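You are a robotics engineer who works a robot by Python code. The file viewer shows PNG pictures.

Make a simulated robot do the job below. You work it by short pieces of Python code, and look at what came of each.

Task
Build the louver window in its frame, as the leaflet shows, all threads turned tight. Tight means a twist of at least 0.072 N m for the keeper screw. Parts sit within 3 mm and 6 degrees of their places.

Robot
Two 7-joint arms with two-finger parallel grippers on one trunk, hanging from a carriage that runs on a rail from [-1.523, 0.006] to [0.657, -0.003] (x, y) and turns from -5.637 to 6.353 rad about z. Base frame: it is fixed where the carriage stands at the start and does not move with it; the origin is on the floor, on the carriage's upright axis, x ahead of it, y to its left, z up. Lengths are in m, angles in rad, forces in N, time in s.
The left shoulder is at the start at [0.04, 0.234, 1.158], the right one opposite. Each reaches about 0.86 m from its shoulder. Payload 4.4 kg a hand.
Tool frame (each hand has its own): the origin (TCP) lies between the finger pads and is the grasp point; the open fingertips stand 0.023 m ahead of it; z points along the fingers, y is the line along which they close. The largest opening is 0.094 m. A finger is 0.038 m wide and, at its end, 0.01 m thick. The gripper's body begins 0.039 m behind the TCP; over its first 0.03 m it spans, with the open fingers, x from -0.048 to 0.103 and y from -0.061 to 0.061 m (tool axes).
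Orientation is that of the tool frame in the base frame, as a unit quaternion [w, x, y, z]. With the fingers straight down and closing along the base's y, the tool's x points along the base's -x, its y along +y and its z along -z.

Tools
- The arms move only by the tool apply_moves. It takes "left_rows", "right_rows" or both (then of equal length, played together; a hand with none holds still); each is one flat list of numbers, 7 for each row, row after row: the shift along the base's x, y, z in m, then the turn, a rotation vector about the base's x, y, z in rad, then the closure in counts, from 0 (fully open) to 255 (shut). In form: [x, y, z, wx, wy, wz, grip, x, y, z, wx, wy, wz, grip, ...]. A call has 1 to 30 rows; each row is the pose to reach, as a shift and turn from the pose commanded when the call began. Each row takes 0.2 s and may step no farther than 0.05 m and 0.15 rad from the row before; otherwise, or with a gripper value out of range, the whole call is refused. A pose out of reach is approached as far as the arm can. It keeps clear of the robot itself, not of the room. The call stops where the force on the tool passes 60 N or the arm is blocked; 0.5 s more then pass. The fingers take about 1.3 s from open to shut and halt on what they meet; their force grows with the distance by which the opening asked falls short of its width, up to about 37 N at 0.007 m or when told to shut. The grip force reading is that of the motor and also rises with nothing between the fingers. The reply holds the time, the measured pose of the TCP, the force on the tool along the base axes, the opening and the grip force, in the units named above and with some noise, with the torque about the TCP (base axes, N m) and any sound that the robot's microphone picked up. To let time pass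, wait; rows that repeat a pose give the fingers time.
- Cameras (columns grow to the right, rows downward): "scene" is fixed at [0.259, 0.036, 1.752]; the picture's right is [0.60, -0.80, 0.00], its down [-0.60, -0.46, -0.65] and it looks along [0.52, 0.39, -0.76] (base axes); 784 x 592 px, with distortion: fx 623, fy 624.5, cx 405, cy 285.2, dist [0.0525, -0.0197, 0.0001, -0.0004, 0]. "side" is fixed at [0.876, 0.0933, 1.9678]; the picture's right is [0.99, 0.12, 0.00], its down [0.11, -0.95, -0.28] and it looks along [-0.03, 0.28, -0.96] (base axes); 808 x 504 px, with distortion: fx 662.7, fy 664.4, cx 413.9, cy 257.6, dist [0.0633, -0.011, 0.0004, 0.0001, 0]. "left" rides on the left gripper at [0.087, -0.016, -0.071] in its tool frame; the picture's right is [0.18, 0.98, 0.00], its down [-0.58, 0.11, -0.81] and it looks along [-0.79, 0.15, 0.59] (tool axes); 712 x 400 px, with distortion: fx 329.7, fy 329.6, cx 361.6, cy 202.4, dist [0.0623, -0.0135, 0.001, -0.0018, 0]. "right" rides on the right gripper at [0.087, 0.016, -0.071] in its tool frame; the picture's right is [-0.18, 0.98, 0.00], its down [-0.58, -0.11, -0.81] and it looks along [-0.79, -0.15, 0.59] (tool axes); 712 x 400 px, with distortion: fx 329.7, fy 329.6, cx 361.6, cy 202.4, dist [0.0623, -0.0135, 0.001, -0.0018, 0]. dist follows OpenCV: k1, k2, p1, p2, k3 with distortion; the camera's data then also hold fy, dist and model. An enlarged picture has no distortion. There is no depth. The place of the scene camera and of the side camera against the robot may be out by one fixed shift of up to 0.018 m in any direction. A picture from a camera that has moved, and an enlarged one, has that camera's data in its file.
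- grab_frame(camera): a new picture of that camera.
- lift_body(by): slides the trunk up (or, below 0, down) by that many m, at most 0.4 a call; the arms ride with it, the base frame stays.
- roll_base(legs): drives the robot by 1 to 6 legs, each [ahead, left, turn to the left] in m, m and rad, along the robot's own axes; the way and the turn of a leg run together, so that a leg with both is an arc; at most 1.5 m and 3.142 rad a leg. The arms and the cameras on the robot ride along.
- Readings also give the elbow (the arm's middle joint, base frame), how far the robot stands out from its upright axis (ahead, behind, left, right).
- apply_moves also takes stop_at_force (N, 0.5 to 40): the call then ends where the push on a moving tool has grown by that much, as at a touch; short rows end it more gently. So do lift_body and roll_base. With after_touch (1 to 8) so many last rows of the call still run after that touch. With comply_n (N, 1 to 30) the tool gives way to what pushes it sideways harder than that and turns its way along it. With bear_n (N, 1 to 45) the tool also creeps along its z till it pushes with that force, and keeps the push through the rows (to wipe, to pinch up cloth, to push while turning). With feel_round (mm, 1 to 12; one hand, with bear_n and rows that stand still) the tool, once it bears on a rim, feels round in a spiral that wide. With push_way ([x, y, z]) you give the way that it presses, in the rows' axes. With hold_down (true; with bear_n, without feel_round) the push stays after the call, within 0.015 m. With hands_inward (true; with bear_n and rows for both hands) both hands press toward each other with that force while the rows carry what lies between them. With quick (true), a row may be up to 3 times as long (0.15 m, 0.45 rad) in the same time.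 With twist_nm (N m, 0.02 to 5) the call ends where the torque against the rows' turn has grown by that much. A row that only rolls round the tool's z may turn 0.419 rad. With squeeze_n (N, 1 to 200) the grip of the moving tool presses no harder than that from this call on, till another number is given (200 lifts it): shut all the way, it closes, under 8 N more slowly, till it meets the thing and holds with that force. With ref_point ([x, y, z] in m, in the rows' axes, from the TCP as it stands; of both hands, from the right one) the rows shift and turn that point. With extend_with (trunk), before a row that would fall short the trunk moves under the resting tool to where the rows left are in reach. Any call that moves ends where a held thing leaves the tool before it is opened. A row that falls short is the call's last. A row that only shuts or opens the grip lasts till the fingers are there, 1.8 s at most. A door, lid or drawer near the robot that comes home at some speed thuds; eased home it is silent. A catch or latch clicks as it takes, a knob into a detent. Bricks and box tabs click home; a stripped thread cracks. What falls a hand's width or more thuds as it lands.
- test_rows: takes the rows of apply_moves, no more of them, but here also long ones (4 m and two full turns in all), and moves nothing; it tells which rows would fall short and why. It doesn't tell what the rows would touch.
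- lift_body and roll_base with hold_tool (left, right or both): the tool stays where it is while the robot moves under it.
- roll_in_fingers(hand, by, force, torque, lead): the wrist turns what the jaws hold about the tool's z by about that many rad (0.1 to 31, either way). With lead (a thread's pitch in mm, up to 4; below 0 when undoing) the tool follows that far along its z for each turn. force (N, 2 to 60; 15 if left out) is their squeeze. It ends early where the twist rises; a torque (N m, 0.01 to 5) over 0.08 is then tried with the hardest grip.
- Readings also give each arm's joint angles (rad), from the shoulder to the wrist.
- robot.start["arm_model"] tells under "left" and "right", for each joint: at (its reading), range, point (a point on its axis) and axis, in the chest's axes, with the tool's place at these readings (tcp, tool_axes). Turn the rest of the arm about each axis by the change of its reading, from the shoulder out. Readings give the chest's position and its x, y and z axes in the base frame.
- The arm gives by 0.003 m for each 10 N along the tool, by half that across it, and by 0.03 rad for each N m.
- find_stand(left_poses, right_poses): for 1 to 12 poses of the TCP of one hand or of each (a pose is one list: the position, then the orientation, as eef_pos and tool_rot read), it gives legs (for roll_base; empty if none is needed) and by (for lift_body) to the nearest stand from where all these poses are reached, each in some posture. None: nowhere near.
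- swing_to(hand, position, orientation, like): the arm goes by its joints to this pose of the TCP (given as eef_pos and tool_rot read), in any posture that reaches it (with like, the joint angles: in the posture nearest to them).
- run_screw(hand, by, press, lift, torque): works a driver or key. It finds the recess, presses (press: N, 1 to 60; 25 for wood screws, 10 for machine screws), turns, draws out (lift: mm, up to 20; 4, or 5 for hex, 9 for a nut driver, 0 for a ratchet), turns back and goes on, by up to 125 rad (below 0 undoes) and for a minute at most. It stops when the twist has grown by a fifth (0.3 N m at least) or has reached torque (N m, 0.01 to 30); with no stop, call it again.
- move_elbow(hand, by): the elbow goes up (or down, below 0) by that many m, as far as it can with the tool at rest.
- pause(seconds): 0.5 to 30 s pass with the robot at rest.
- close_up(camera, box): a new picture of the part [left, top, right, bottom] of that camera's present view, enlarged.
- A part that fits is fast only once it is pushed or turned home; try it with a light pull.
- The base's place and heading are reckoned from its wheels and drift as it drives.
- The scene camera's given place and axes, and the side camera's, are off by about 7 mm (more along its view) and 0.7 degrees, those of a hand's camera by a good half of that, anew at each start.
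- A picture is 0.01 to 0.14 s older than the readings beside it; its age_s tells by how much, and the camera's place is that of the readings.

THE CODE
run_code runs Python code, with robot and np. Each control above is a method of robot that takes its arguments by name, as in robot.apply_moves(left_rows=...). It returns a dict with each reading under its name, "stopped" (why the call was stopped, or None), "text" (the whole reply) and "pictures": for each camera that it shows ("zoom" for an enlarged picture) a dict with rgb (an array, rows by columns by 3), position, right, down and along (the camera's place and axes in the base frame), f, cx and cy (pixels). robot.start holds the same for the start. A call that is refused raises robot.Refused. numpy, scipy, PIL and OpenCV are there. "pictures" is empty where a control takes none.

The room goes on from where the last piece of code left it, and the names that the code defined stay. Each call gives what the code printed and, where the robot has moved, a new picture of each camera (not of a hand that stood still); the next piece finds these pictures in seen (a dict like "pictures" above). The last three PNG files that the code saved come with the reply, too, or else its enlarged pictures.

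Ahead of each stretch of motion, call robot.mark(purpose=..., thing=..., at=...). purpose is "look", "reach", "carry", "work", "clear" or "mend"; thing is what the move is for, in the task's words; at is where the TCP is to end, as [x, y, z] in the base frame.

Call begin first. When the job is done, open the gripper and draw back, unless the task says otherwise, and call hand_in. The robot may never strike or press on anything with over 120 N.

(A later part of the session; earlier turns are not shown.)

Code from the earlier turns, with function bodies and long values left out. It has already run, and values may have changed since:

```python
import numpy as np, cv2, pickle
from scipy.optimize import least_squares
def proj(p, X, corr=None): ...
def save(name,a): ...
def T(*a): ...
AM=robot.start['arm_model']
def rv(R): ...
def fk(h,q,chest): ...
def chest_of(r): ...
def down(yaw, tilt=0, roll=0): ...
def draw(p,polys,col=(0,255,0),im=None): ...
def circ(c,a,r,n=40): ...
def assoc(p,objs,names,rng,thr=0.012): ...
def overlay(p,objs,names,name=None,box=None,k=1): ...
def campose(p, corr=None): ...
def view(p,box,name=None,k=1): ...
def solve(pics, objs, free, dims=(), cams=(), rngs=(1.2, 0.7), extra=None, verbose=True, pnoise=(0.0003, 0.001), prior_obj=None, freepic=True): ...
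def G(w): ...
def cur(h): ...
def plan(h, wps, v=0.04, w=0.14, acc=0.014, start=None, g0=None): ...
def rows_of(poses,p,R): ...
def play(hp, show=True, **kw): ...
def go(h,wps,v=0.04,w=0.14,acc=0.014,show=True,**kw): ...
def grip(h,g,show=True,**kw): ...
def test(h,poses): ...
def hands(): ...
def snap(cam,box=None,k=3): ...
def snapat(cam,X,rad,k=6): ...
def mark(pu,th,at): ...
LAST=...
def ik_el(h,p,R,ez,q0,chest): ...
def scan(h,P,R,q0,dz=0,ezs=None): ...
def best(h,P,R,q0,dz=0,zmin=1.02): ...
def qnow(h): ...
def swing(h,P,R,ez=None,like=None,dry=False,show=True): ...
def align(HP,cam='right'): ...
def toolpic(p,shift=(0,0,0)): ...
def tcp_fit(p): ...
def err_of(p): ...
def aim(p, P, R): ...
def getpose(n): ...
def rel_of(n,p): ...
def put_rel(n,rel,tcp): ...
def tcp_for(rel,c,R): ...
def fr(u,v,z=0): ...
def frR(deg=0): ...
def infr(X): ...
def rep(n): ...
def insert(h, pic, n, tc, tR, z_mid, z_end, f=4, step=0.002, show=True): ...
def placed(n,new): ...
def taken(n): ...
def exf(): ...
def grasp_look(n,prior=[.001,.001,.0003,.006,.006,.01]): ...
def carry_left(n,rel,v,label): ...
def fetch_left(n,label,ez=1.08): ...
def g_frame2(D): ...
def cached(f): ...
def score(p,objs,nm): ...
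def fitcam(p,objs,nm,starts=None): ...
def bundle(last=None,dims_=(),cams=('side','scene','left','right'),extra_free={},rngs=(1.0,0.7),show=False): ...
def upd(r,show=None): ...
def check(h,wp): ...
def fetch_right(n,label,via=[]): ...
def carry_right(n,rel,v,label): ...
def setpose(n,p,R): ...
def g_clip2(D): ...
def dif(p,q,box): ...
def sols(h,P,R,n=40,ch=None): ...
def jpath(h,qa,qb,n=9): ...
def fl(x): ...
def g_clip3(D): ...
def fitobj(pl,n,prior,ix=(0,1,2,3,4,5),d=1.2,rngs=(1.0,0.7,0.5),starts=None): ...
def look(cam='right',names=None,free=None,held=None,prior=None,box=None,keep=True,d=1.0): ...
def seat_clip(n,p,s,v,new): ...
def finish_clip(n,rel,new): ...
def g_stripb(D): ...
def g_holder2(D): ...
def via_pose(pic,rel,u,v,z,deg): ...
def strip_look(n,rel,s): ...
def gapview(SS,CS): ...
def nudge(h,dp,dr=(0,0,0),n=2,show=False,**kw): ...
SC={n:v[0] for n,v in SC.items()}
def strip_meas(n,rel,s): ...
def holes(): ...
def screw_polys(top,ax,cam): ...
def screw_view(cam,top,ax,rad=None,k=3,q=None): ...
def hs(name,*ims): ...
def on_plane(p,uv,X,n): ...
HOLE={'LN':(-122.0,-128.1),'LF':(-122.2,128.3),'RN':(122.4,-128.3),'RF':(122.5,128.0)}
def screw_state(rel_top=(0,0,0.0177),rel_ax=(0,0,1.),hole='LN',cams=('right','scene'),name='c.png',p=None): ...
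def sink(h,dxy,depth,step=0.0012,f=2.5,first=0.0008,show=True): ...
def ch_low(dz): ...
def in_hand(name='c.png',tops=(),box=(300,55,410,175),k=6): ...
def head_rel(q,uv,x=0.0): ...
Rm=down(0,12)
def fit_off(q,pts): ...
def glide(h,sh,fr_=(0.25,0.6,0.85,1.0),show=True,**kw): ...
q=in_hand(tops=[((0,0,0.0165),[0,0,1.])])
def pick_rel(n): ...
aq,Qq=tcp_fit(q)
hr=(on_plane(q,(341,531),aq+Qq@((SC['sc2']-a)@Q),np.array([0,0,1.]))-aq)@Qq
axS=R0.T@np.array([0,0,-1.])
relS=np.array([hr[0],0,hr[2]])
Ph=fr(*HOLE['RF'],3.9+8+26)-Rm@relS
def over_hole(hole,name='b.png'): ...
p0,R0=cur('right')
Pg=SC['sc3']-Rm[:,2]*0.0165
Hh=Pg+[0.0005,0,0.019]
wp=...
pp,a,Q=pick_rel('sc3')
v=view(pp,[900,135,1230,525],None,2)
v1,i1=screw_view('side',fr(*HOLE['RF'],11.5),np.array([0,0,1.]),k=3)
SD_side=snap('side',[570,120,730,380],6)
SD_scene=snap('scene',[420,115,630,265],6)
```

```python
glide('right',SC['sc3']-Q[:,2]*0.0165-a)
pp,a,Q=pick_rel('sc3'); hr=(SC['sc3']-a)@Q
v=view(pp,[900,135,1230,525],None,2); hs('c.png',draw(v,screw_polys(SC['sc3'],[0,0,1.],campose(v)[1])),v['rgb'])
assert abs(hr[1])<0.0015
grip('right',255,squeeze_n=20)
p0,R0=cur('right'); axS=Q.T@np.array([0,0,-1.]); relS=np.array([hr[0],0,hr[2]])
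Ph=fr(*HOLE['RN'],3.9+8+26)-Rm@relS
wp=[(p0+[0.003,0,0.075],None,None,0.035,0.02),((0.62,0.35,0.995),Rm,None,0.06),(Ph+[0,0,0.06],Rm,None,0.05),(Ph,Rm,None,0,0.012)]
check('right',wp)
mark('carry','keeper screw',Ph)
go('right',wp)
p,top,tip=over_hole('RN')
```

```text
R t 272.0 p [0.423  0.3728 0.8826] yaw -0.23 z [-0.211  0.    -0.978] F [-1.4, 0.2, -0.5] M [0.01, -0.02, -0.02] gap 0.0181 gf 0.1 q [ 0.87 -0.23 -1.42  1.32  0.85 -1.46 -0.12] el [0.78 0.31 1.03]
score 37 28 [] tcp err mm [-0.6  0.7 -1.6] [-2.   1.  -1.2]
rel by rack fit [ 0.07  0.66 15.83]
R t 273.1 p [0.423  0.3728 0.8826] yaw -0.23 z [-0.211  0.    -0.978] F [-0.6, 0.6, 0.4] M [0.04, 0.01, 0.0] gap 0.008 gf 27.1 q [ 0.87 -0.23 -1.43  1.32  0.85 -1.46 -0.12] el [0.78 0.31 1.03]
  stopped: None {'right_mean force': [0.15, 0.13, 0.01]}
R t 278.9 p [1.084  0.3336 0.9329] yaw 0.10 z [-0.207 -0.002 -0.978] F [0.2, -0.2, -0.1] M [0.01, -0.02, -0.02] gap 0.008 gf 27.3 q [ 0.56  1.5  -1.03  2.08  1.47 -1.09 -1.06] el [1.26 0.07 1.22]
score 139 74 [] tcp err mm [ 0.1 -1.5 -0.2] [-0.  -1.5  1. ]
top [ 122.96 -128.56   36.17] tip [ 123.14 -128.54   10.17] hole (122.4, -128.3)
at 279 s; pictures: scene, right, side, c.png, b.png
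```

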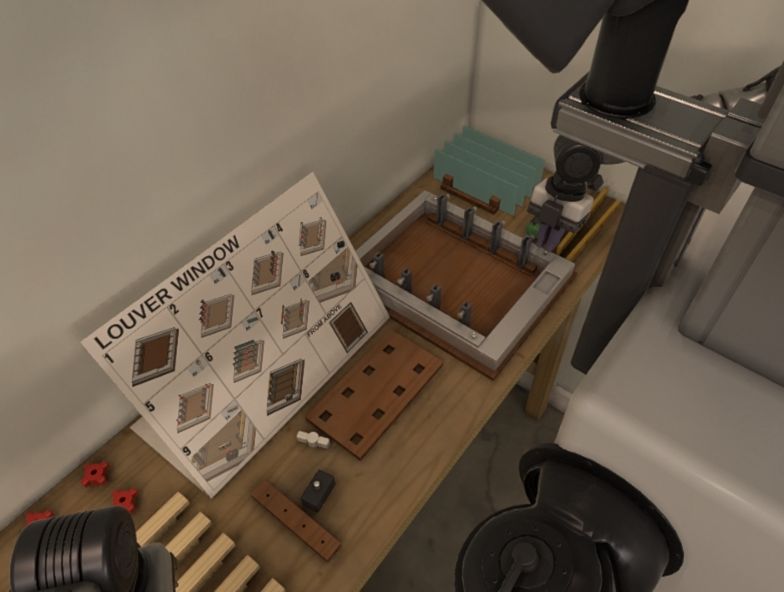

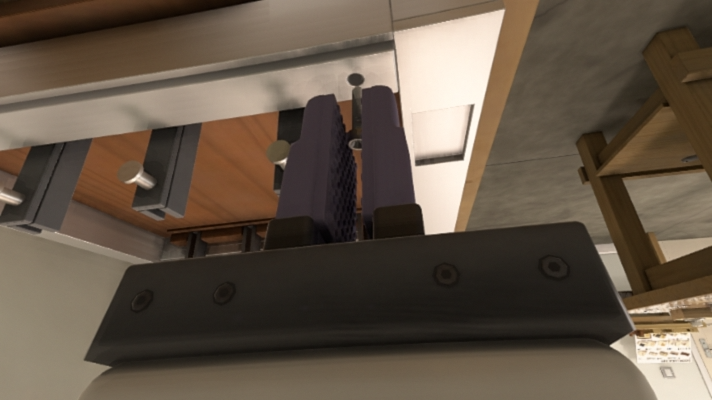

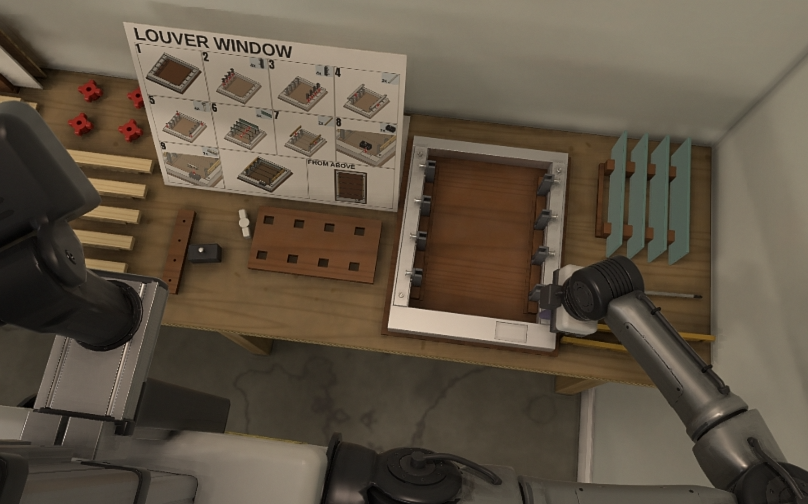

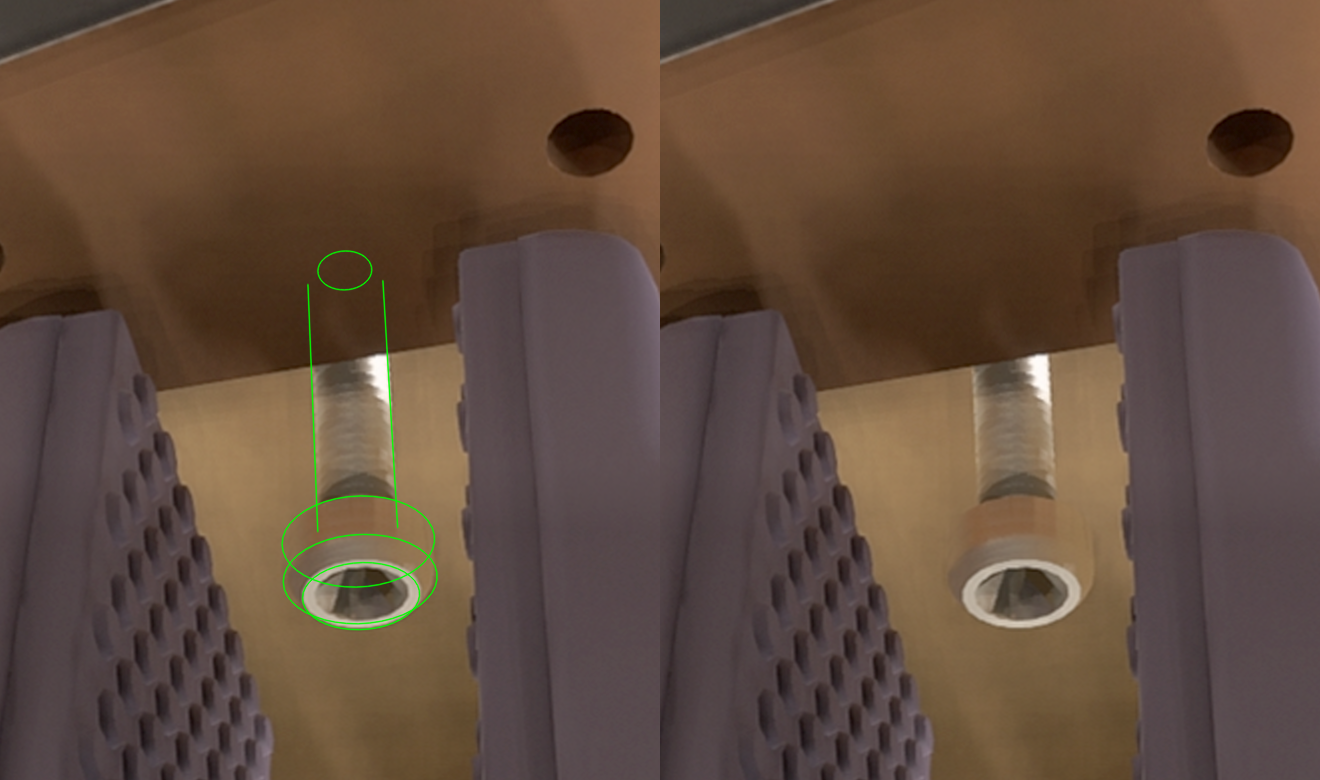

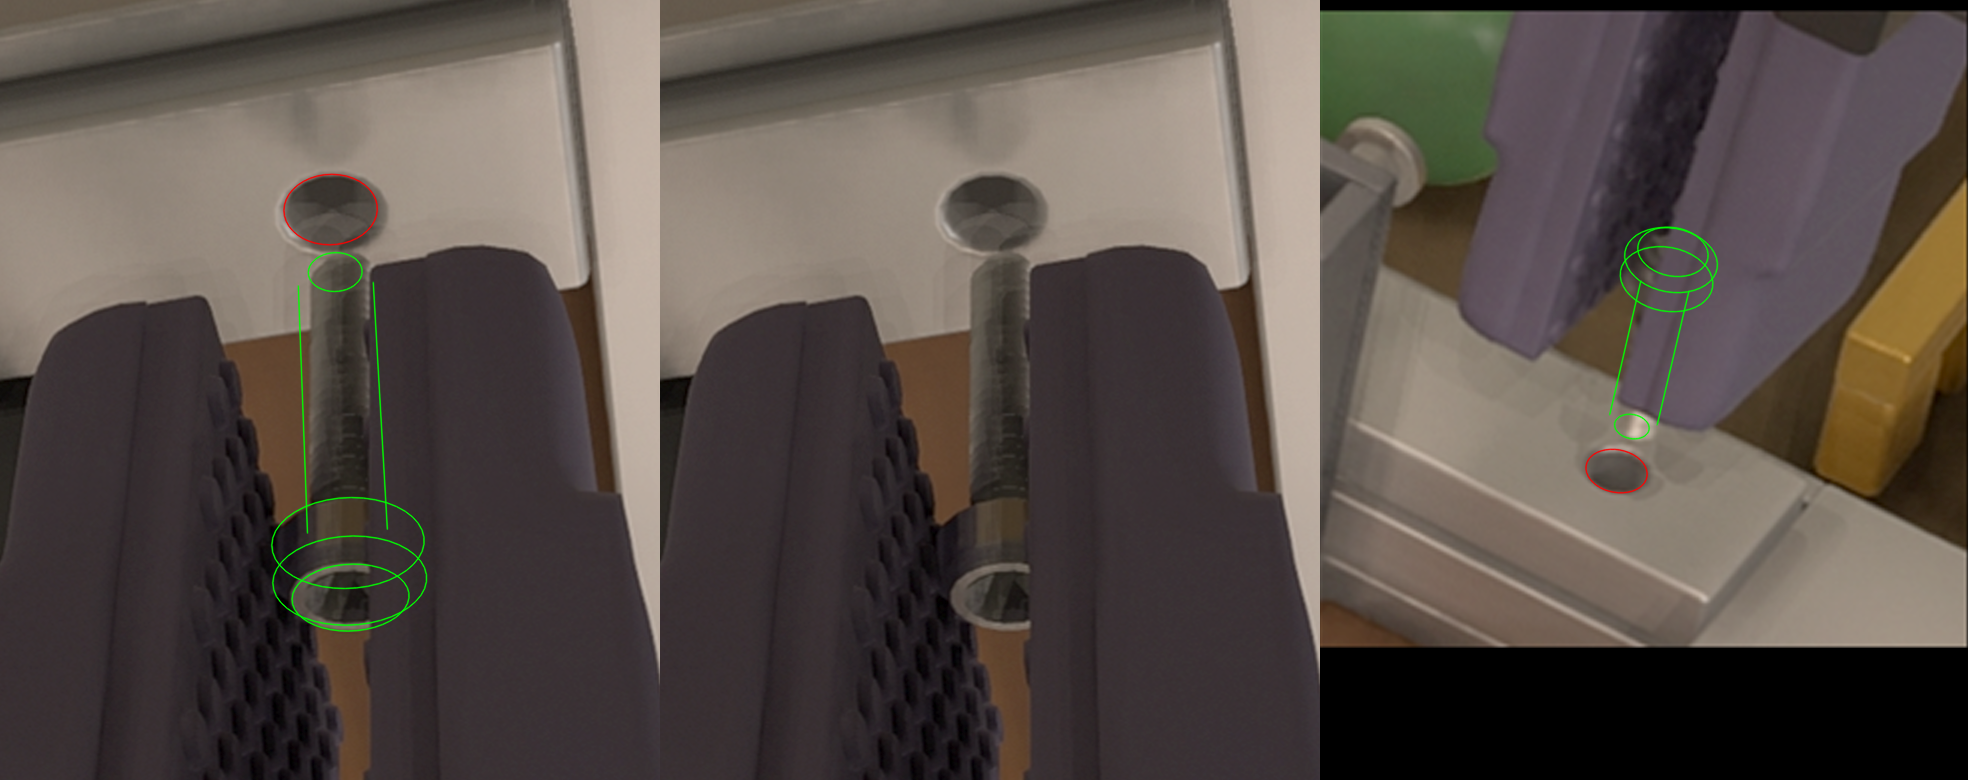

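```python
sink('right',[-0.0007,0.0006],0.0180,step=0.0018,f=2.5)
p,top,tip=over_hole('RN')
save('a.png',SD_side['rgb']); save('c.png',SD_scene['rgb'])
```

```text
R t 281.5 p [1.0836 0.3341 0.9165] yaw 0.12 z [-0.205 -0.    -0.979] F [-0.3, -0.1, 0.2] M [0.0, 0.0, -0.01] gap 0.008 gf 27.4 q [ 0.54  1.47 -1.05  2.05  1.44 -1.07 -1.06] el [1.26 0.07 1.21]
score 96 94 [] tcp err mm [ 0.  -0.9 -0.6] [-0.6  0.6  0.3]
top [ 122.47 -127.39   19.36] tip [ 122.64 -127.33   -6.64] hole (122.4, -128.3)
at 282 s; pictures: scene, right, side, b.png, a.png, c.png
```

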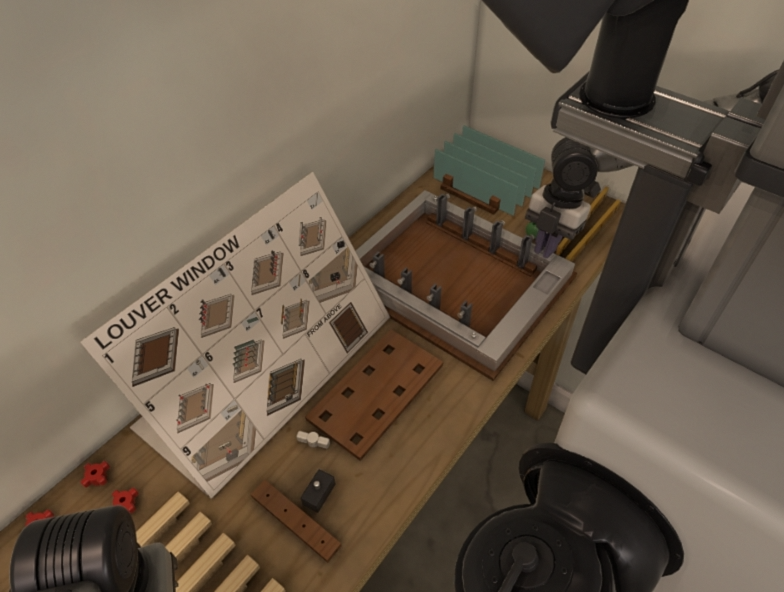

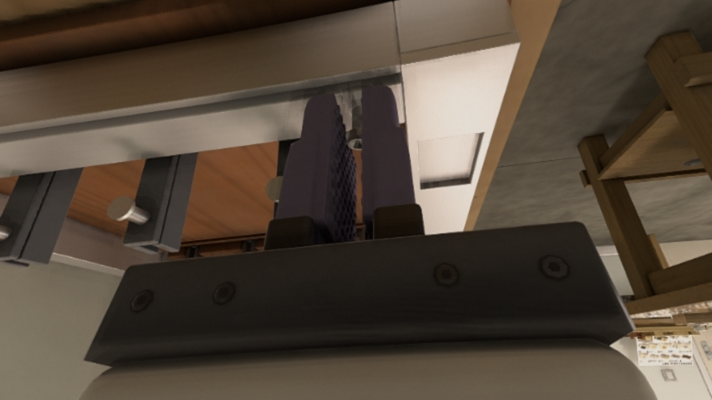

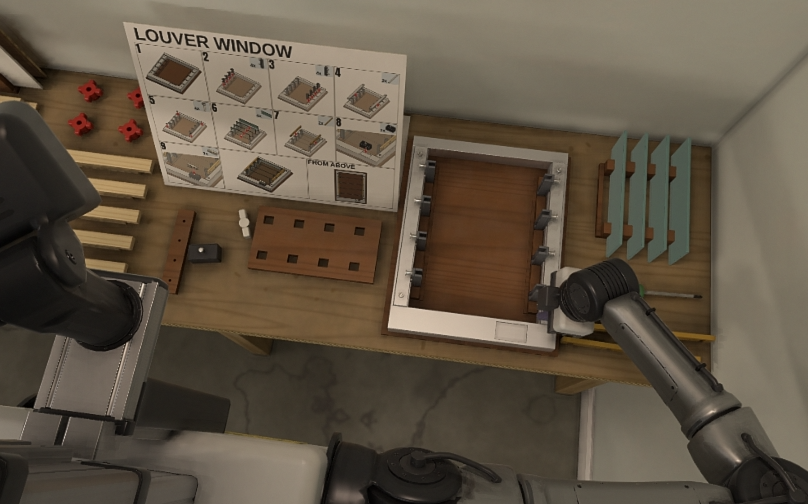

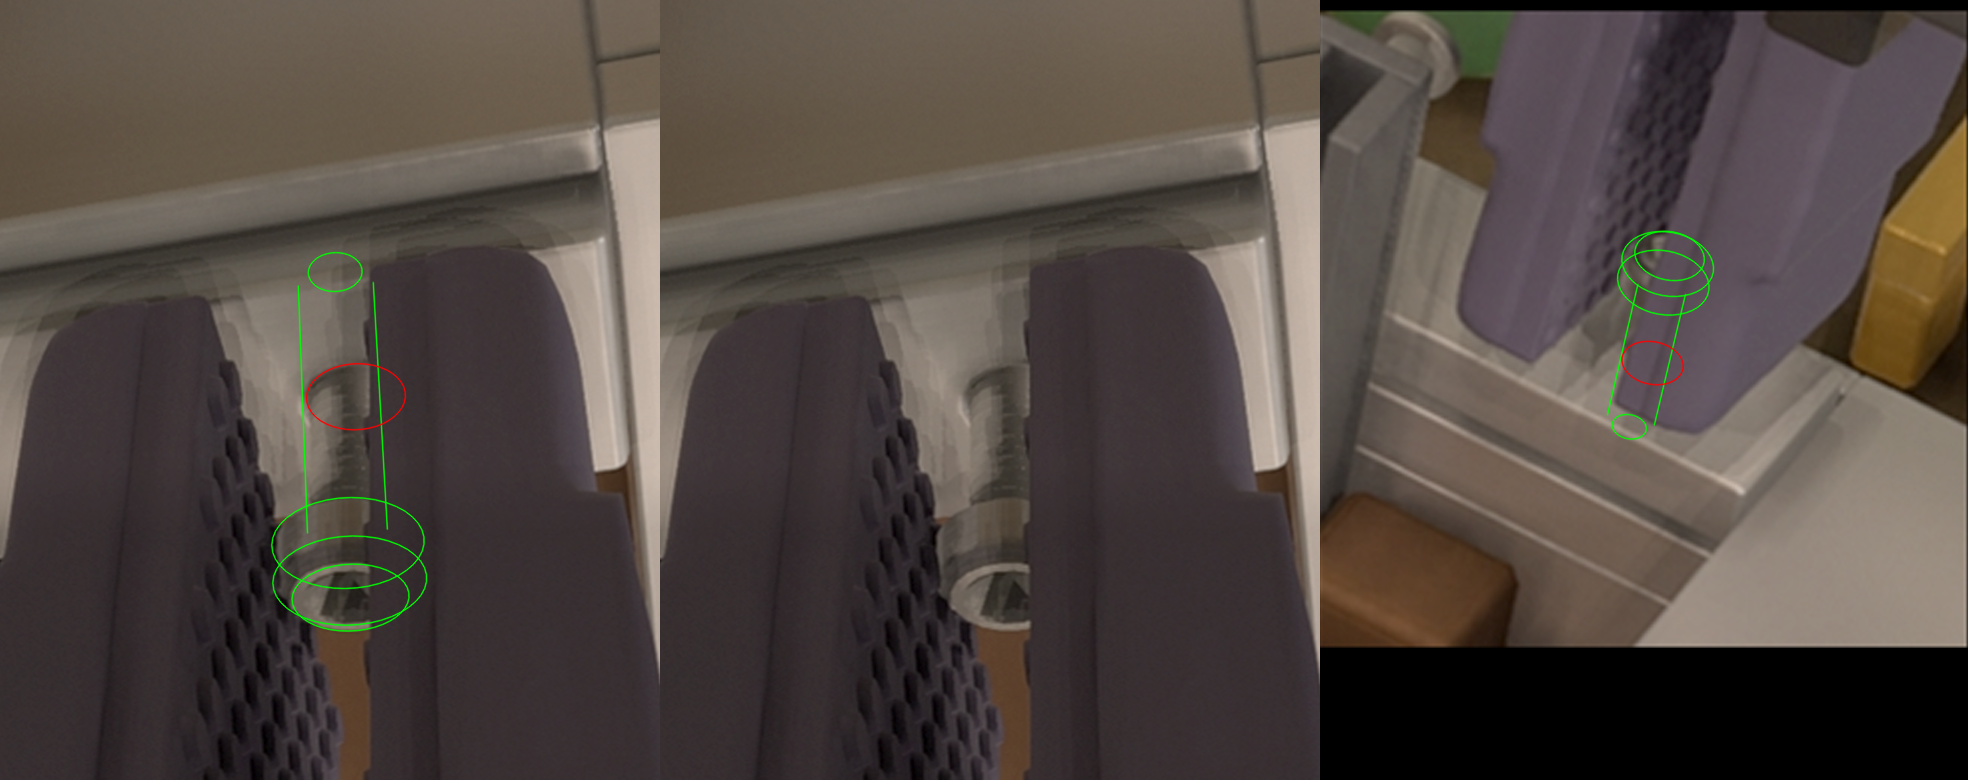

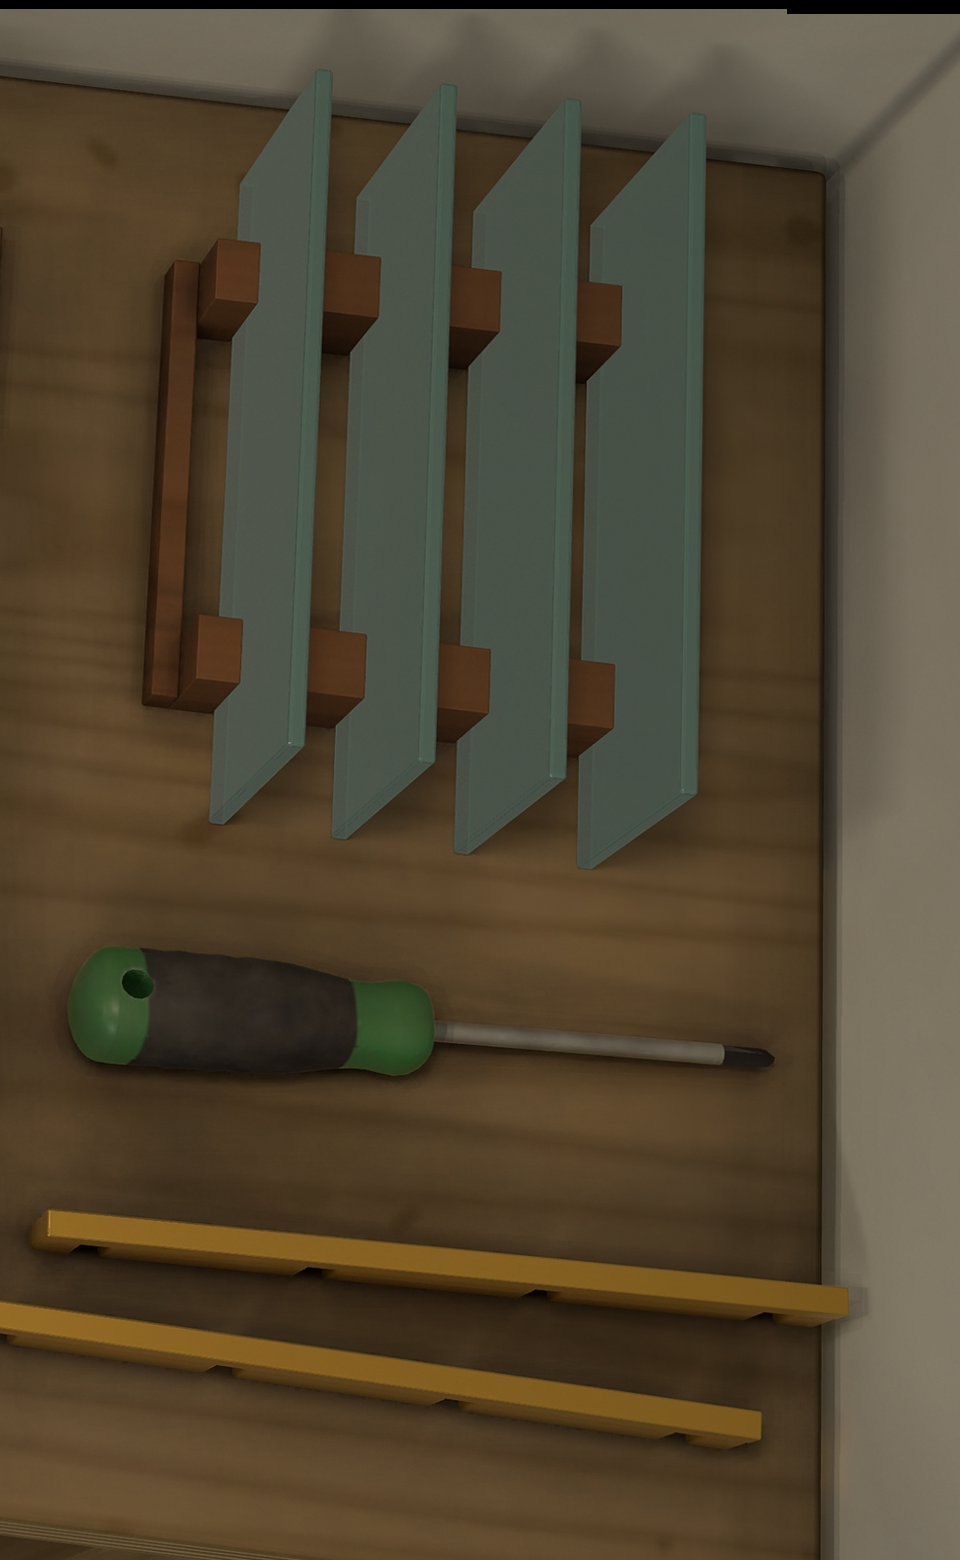

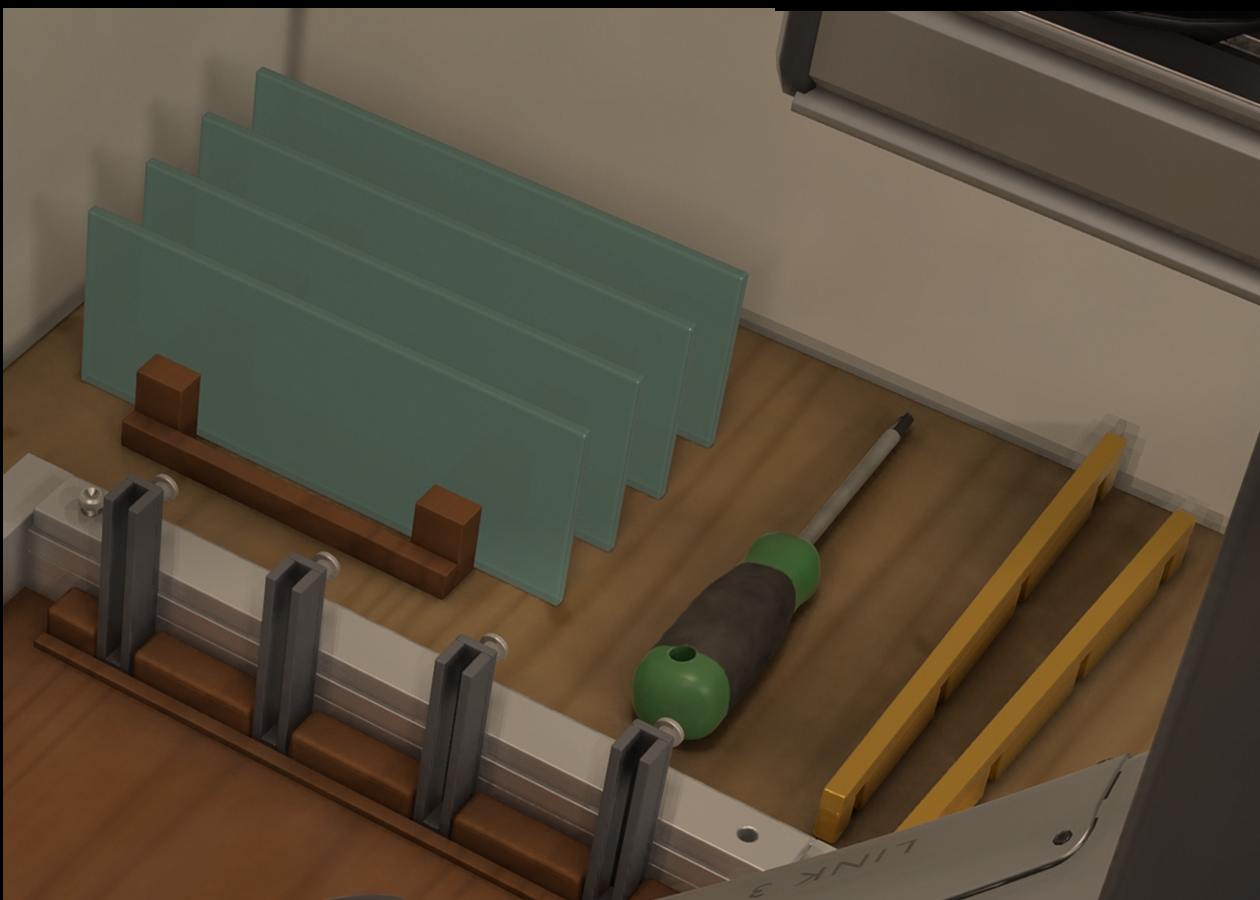

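```python
A,B=SD_side,SD_scene
tipD=T(A,(774,1058),B,(909,416)); rearB=T(A,(122,1006),B,(681,692)); frontB=T(A,(392,1028),B,(783,569)); print(tipD,rearB,frontB)
axD=(tipD[0]-rearB[0]); axD/=np.linalg.norm(axD); print(axD,np.degrees(np.arctan2(axD[1],axD[0])),np.degrees(np.arcsin(axD[2])))
PROF=[(0,0.0),(1.5,7),(4,11.5),(9,15.3),(15,16.6),(22,16.6),(35,17),(48,17.3),(58,16.8),(68,15),(80,12.4),(86,12.6),(93,13.3),(99,12),(102.5,8),(104,3.1),(104.1,3.0),(190,3.0),(190.1,2.7),(200,2.7),(205,0.8)]
def drv_polys(rear,ax,cam,L=None):
    ax=np.asarray(ax,float); pr=np.array(PROF)*1e-3; C=rear+pr[:,:1]*ax; out=[]
    s=np.cross(ax,cam-C); s/=np.linalg.norm(s,axis=1,keepdims=True)
    return [C+k*s*pr[:,1:] for k in(-1,1)]
rearD=tipD[0]-axD*0.205; print('rear',rearD)
va=view(A,[40,900,820,1130],None,2); vb=view(B,[600,390,950,760],None,2)
save('a.png',draw(va,drv_polys(rearD,axD,campose(va)[1]))); save('b.png',draw(vb,drv_polys(rearD,axD,campose(vb)[1])))
for i,(s1,c1,s2,c2) in enumerate([((323,71),(93,208),(296,743),(586,432)),((448,86),(150,161),(426,760),(641,377)),((573,100),(206,115),(557,776),(693,325)),((698,115),(261,70),(689,792),(745,274))]):
    f,n=T(A,s1,B,c1),T(A,s2,B,c2); print('slat',i+1,f,n,np.linalg.norm(f[0]-n[0]))
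print('bar1',T(A,(50,1222),B,(832,793)),T(A,(849,1299),B,(1115,436)))
print('bar2 end',T(A,(761,1423),B,(1186,514)))
```

```text
(array([1.3467, 0.4038, 0.844 ]), array([0.0001, 0.0001])) (array([1.1561, 0.3936, 0.8542]), array([0., 0.])) (array([1.2338, 0.3968, 0.853 ]), array([0.0002, 0.0002]))
[ 0.9971  0.0533 -0.0534] 3.0599576200541243 -3.0608055672759575
rear [1.1423 0.3929 0.855 ]
slat 1 (array([1.1852, 0.6627, 0.9177]), array([0.0001, 0.0001])) (array([1.1848, 0.4573, 0.917 ]), array([0.0001, 0.0001])) 0.20539301024420323
slat 2 (array([1.2216, 0.6629, 0.9169]), array([0., 0.])) (array([1.2203, 0.4565, 0.9181]), array([0.0002, 0.0002])) 0.20639604387081906
slat 3 (array([1.2579, 0.6629, 0.9166]), array([0.0001, 0.0001])) (array([1.2564, 0.4564, 0.9177]), array([0.0002, 0.0002])) 0.20648674261141883
slat 4 (array([1.294 , 0.6625, 0.9167]), array([0.0002, 0.0002])) (array([1.2926, 0.4561, 0.9178]), array([0.0001, 0.0001])) 0.20646543605693216
bar1 (array([1.1373, 0.3272, 0.8609]), array([0.0003, 0.0003])) (array([1.3606, 0.3322, 0.8612]), array([0., 0.]))
bar2 end (array([1.3361, 0.294 , 0.8614]), array([0.0004, 0.0004]))
at 282 s; pictures: a.png, b.png
```

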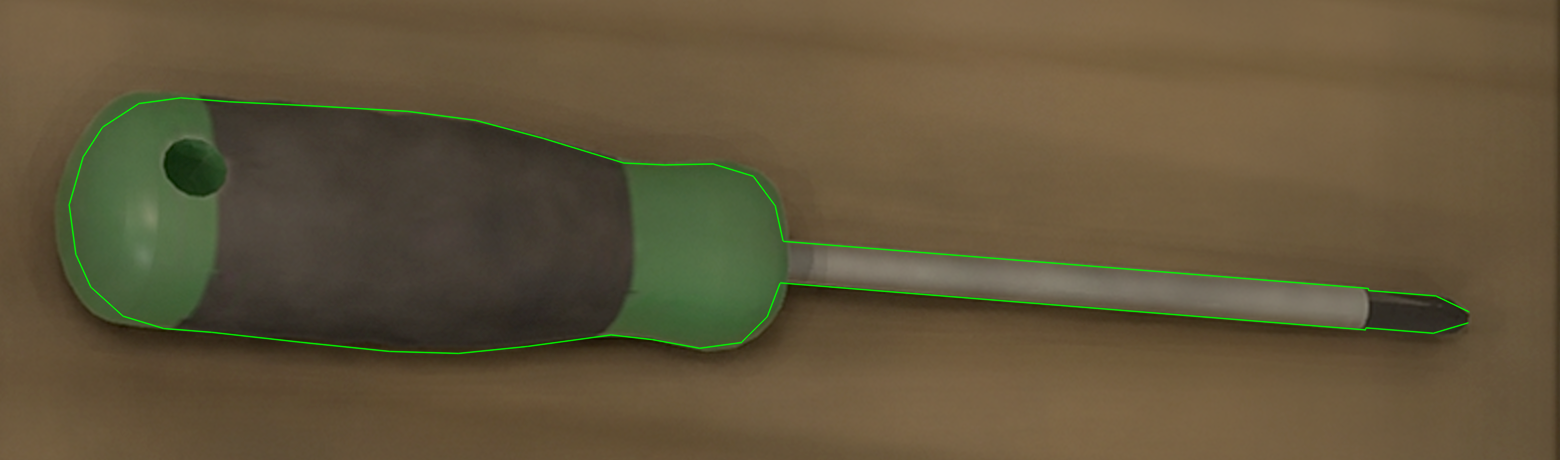

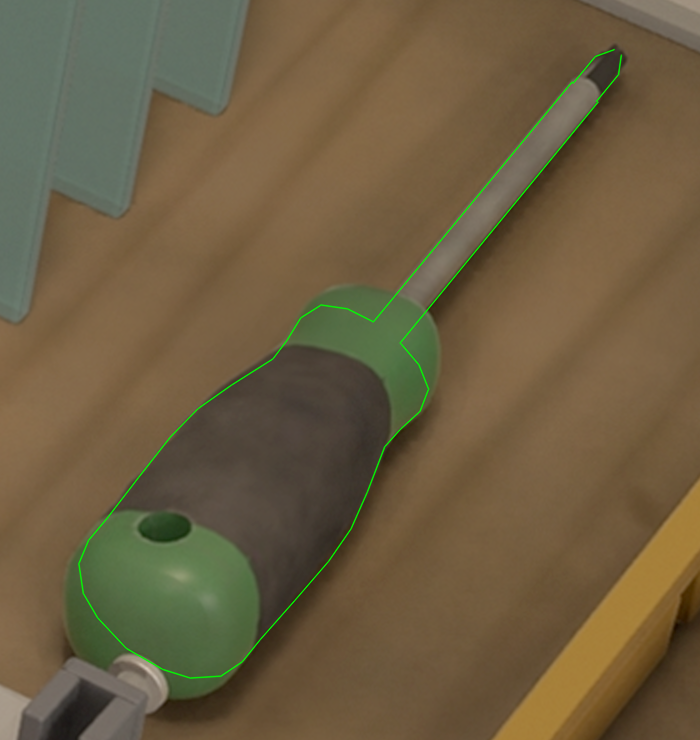

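```python
rearD=tipD[0]-axD*0.206; LD=0.206
ch=chest_of(LAST)
def track(h,poses,q0,ch=None,pr=True):
    ch=ch or chest_of(LAST); lo,hi=np.array(AM[h]['range']).T; q=q0.copy(); out=[]
    for P,R in poses:
        qp=q.copy()
        def f(q):
            a,b,_,_=fk(h,q,ch); return np.r_[(a-P)*20,2*rv(b@R.T),0.03*(q-qp),0.03*((q-(lo+hi)/2)/((hi-lo)/2))**5]
        s=least_squares(f,np.clip(q,lo+.01,hi-.01),bounds=(lo,hi)); q=s.x; out.append(q)
        if pr: print(h[0],np.round(P,3),q.round(2),'m %.2f'%np.minimum(q-lo,hi-q).min(),'e %.3f'%np.linalg.norm(s.fun[:6]),'el',fk(h,q,ch)[2][3].round(2))
    return out
Rp=down(3.06,3.06); Pp=rearD+axD*0.028-Rp[:,2]*0.0115; print(Pp,Rp[:,0])
for (x0,y0,zr,yaw) in((0.76,0.40,1.17,-30),(0.72,0.42,1.17,-45),(0.78,0.42,1.15,-15)):
    print('---',x0,y0,zr,yaw)
    C=np.array([x0,y0,zr-0.028])
    poses=[(Pp,Rp),(Pp+[-0.03,0,0.13],down(0,10)),((Pp+C)/2+[0,0,0.1],down(yaw/2,45)),(C,down(yaw,90)),(C,down(yaw,45)),(C,down(yaw,0))]
    track('right',poses,qnow('right'))
    for ly in(0,25):
        Rl_=down(180+ly,90); track('left',[(np.array([x0,y0,zr-0.125])-Rl_[:,2]*0.01,Rl_)],np.array([0.72,0.18,-1.08,1.56,1.74,-1.04,-1.12]))
```

```text
[1.1698 0.3944 0.865 ] [ 0.9972  0.0533 -0.0534]
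--- 0.76 0.4 1.17 -30
r [1.17  0.394 0.865] [ 0.6   1.32 -1.07  1.67  1.35 -1.14 -1.32] m 0.85 e 0.000 el [1.24 0.11 1.17]
r [1.14  0.394 0.995] [ 0.74  1.45 -0.96  1.87  1.59 -1.33 -1.23] m 0.65 e 0.000 el [1.26 0.09 1.22]
r [0.965 0.397 1.104] [ 0.78  1.42 -0.84  2.17  1.98 -0.98 -0.79] m 0.35 e 0.000 el [1.26 0.1  1.22]
r [0.76  0.4   1.142] [ 0.26  0.66 -0.42  2.42  1.1  -0.62 -0.16] m 0.09 e 0.002 el [1.11 0.13 0.97]
r [0.76  0.4   1.142] [ 0.82  0.69 -0.69  2.41  1.16 -1.44  0.28] m 0.10 e 0.001 el [1.12 0.26 1.07]
r [0.76  0.4   1.142] [ 1.43  0.58 -1.27  2.14  1.6  -1.83  0.49] m 0.18 e 0.001 el [1.07 0.36 1.22]
l [0.75  0.4   1.045] [ 0.48  0.32 -0.87  1.94  1.6  -0.65 -0.88] m 0.57 e 0.001 el [0.33 0.23 0.94]
l [0.751 0.396 1.045] [ 0.07 -0.01 -0.58  2.11  0.83 -0.77 -0.62] m 0.40 e 0.001 el [0.44 0.09 0.89]
--- 0.72 0.42 1.17 -45
r [1.17  0.394 0.865] [ 0.6   1.32 -1.07  1.67  1.35 -1.14 -1.32] m 0.85 e 0.000 el [1.24 0.11 1.17]
r [1.14  0.394 0.995] [ 0.74  1.45 -0.96  1.87  1.59 -1.33 -1.23] m 0.65 e 0.000 el [1.26 0.09 1.22]
r [0.945 0.407 1.104] [ 0.79  1.38 -0.84  2.22  1.81 -0.91 -0.54] m 0.30 e 0.001 el [1.25 0.11 1.21]
r [0.72  0.42  1.142] [ 0.22  0.31 -0.42  2.45  0.54 -0.86  0.03] m 0.07 e 0.002 el [0.99 0.14 0.91]
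r [0.72  0.42  1.142] [ 0.79  0.43 -0.69  2.39  0.83 -1.7   0.49] m 0.12 e 0.001 el [1.03 0.29 1.03]
r [0.72  0.42  1.142] [ 1.4   0.44 -1.23  2.03  1.54 -1.88  0.75] m 0.13 e 0.001 el [1.03 0.38 1.21]
l [0.71  0.42  1.045] [ 0.48  0.39 -0.8   1.93  1.74 -0.7  -0.98] m 0.58 e 0.000 el [0.3  0.23 0.95]
l [0.711 0.416 1.045] [ 0.11  0.09 -0.52  2.12  0.95 -0.76 -0.63] m 0.39 e 0.001 el [0.4  0.11 0.89]
--- 0.78 0.42 1.15 -15
r [1.17  0.394 0.865] [ 0.6   1.32 -1.07  1.67  1.35 -1.14 -1.32] m 0.85 e 0.000 el [1.24 0.11 1.17]
r [1.14  0.394 0.995] [ 0.74  1.45 -0.96  1.87  1.59 -1.33 -1.23] m 0.65 e 0.000 el [1.26 0.09 1.22]
r [0.975 0.407 1.094] [ 0.77  1.37 -0.82  2.07  2.05 -1.1  -0.97] m 0.45 e 0.000 el [1.25 0.11 1.2 ]
r [0.78  0.42  1.122] [ 0.5   0.92 -0.7   2.21  2.07 -0.45 -0.96] m 0.31 e 0.000 el [1.18 0.17 1.06]
r [0.78  0.42  1.122] [ 0.97  0.88 -0.91  2.26  1.47 -1.15 -0.11] m 0.25 e 0.001 el [1.17 0.25 1.13]
r [0.78  0.42  1.122] [ 1.48  0.64 -1.38  2.11  1.58 -1.72  0.13] m 0.29 e 0.001 el [1.09 0.35 1.23]
l [0.77  0.42  1.025] [ 0.49  0.26 -0.88  1.81  1.66 -0.65 -1.  ] m 0.66 e 0.000 el [0.35 0.24 0.94]
l [0.771 0.416 1.025] [ 0.12 -0.02 -0.61  1.99  0.87 -0.7  -0.67] m 0.39 e 0.001 el [0.44 0.11 0.89]
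at 282 s; pictures: none, as the robot has not moved
```

```python
p0,R0=cur('right')
Hh=Pp+[0,0,0.035]
wp=[(p0+[0.004,0,0.045],None,None,0.02,0.02),(Hh+[-0.02,-0.012,0.05],Rp,G(0.05),0.03),(Hh,Rp,G(0.05),0,0.02)]
check('right',wp+[(Pp,Rp)])
mark('clear','keeper screw',wp[0][0])
grip('right',G(0.0145),show=False)
mark('reach','screwdriver',Pp)
go('right',wp,squeeze_n=200)
p=look('right'); a,Q=tcp_fit(p)
print('to go',(Pp-a)*1e3, rv(Rp@Q.T)*1e3)
v=view(p,[600,0,1500,700],None,1); save('c.png',draw(v,drv_polys(rearD,axD,campose(v)[1])))
```

```text
R t 284.5 p [1.1696 0.3936 0.899 ] yaw 3.21 z [-0.058 -0.004 -0.998] F [0.2, 0.0, -0.2] M [-0.02, -0.02, 0.01] gap 0.0497 gf 0.1 q [ 0.59  1.36 -0.99  1.73  1.38 -1.2  -1.31] el [1.25 0.1  1.18]
score 11 1 [] tcp err mm [ 0.1 -1.4  0.2] [-3.4  1.4 -2.7]
to go [  0.1316   2.2252 -34.2164] [ 3.9727 -6.0206  0.0748]
at 285 s; pictures: scene, right, side, c.png
```

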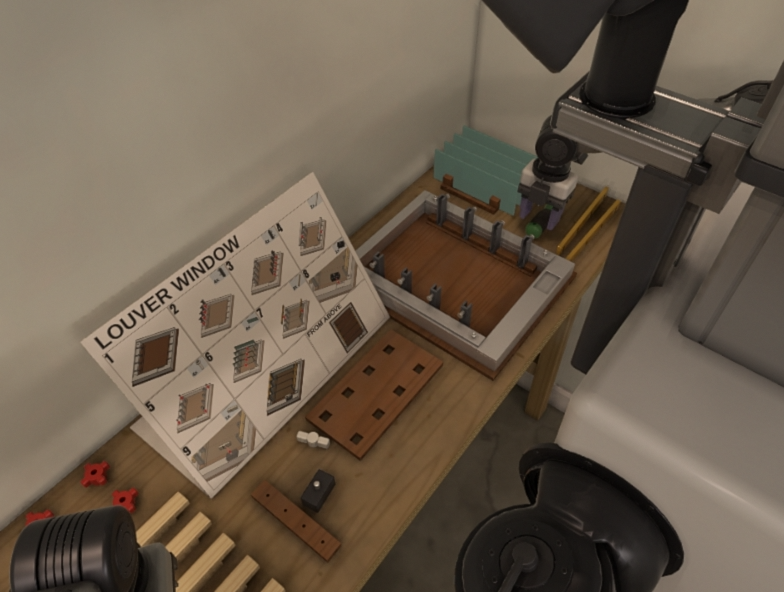

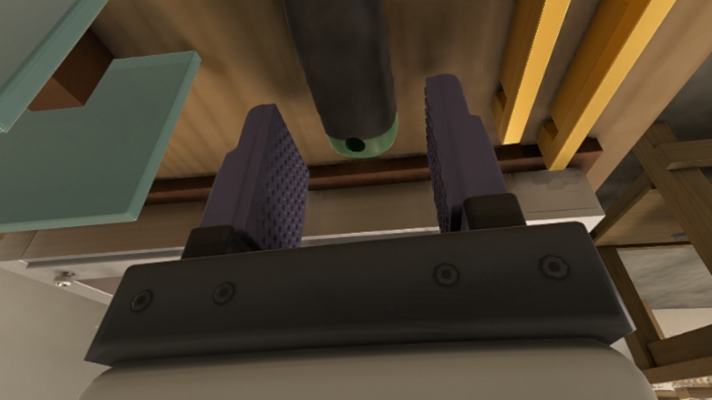

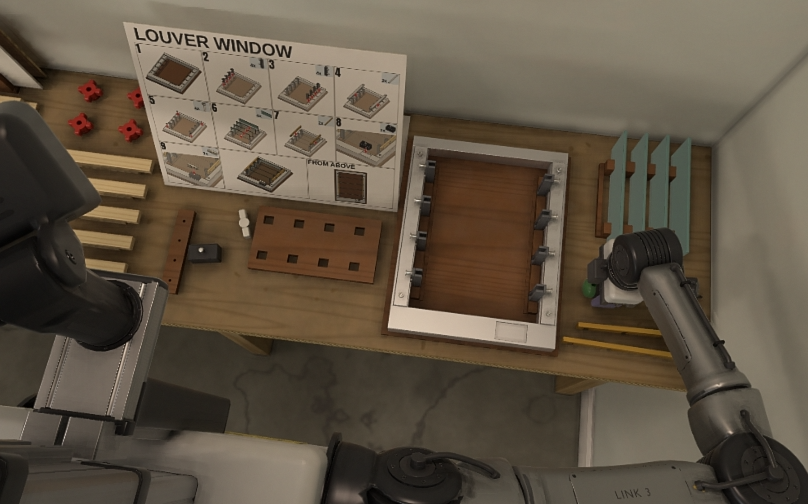

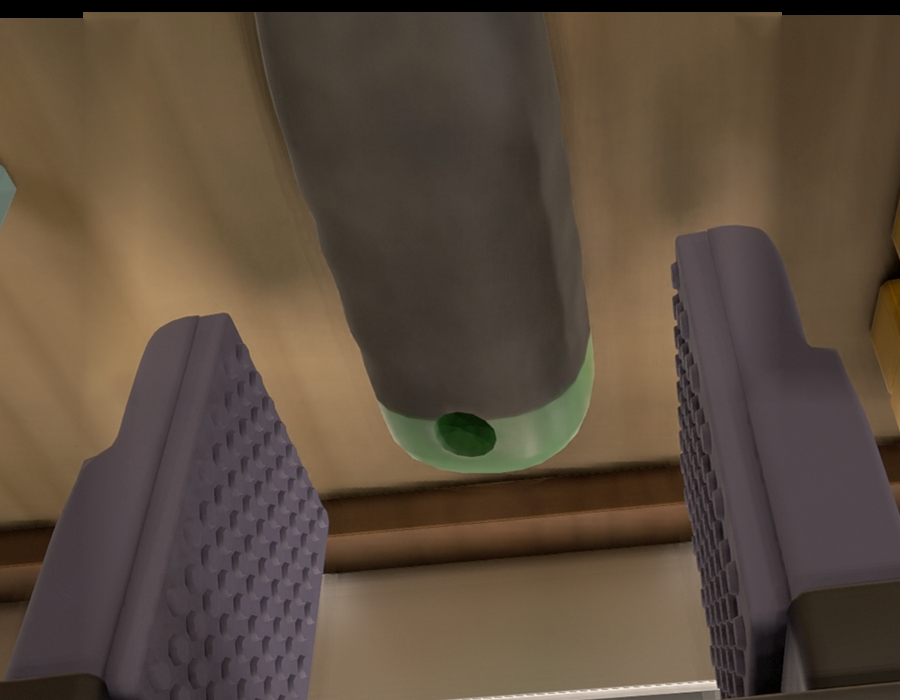

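```python
def drv_polys(rear,ax,cam,s0=0,s1=206):
    ax=np.asarray(ax,float); pr=np.array([x for x in PROF if s0<=x[0]<=s1])*1e-3; pr[:,0]*=206/205; C=rear+pr[:,:1]*ax
    s=np.cross(ax,cam-C); s/=np.linalg.norm(s,axis=1,keepdims=True)
    return [C+k*s*pr[:,1:] for k in(-1,1)]
v=view(p,[600,0,1500,700],None,1); save('c.png',draw(v,drv_polys(rearD,axD,campose(v)[1],0,82)+[circ(rearD+axD*0.0235,axD,0.0168)]))
print(infr(T(A,(138,983),B,(682,654))[0]), proj(v,T(A,(138,983),B,(682,654))[0]))
```

```text
[198.0461 -63.8846 -10.6843] [456.7576 428.3465]
at 285 s; pictures: c.png
```

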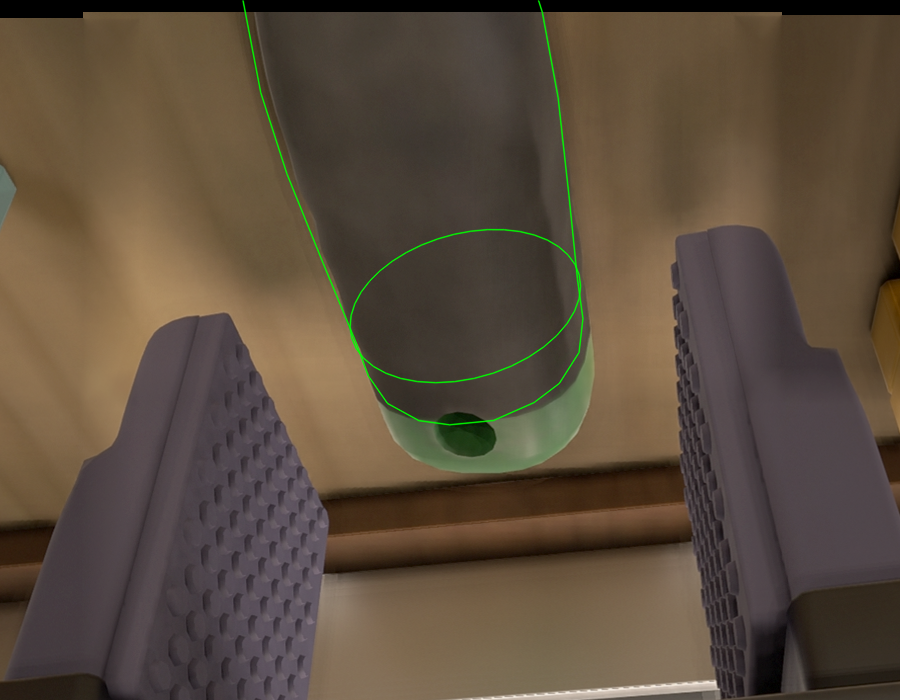

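```python
glide('right',np.array([0.0,0.0012,-0.0338]),fr_=(0.2,0.5,0.75,0.92,1.0))
grip('right',255,squeeze_n=200)
qR=snap('right'); aR,QR=tcp_fit(qR); pickP,pickR=cur('right'); qpick=qnow('right')
print('rear in tool',((rearD-aR)@QR*1e3).round(1),'axis',(axD@QR).round(4))
sc=snapat('scene',np.array([rearD,tipD[0]]),12); save('b.png',draw(sc,drv_polys(rearD,axD,campose(sc)[1])))
```

```text
R t 285.8 p [1.1696 0.3943 0.867 ] yaw 3.21 z [-0.058 -0.002 -0.998] F [1.1, 0.5, 0.5] M [0.0, 0.02, -0.03] gap 0.0497 gf 0.1 q [ 0.61  1.32 -1.08  1.67  1.36 -1.14 -1.32] el [1.25 0.11 1.17]
R t 287.0 p [1.1696 0.3942 0.8669] yaw 3.21 z [-0.058 -0.002 -0.998] F [0.0, -0.1, -0.5] M [0.04, -0.03, 0.06] gap 0.0324 gf 37.0 q [ 0.61  1.32 -1.07  1.67  1.36 -1.14 -1.32] el [1.25 0.11 1.17]
  stopped: None {'right_mean force': [-0.12, -0.06, 0.13]}
rear in tool [-27.6   0.4  13.1] axis [ 1.     -0.0013 -0.0056]
at 287 s; pictures: scene, right, side, b.png
```

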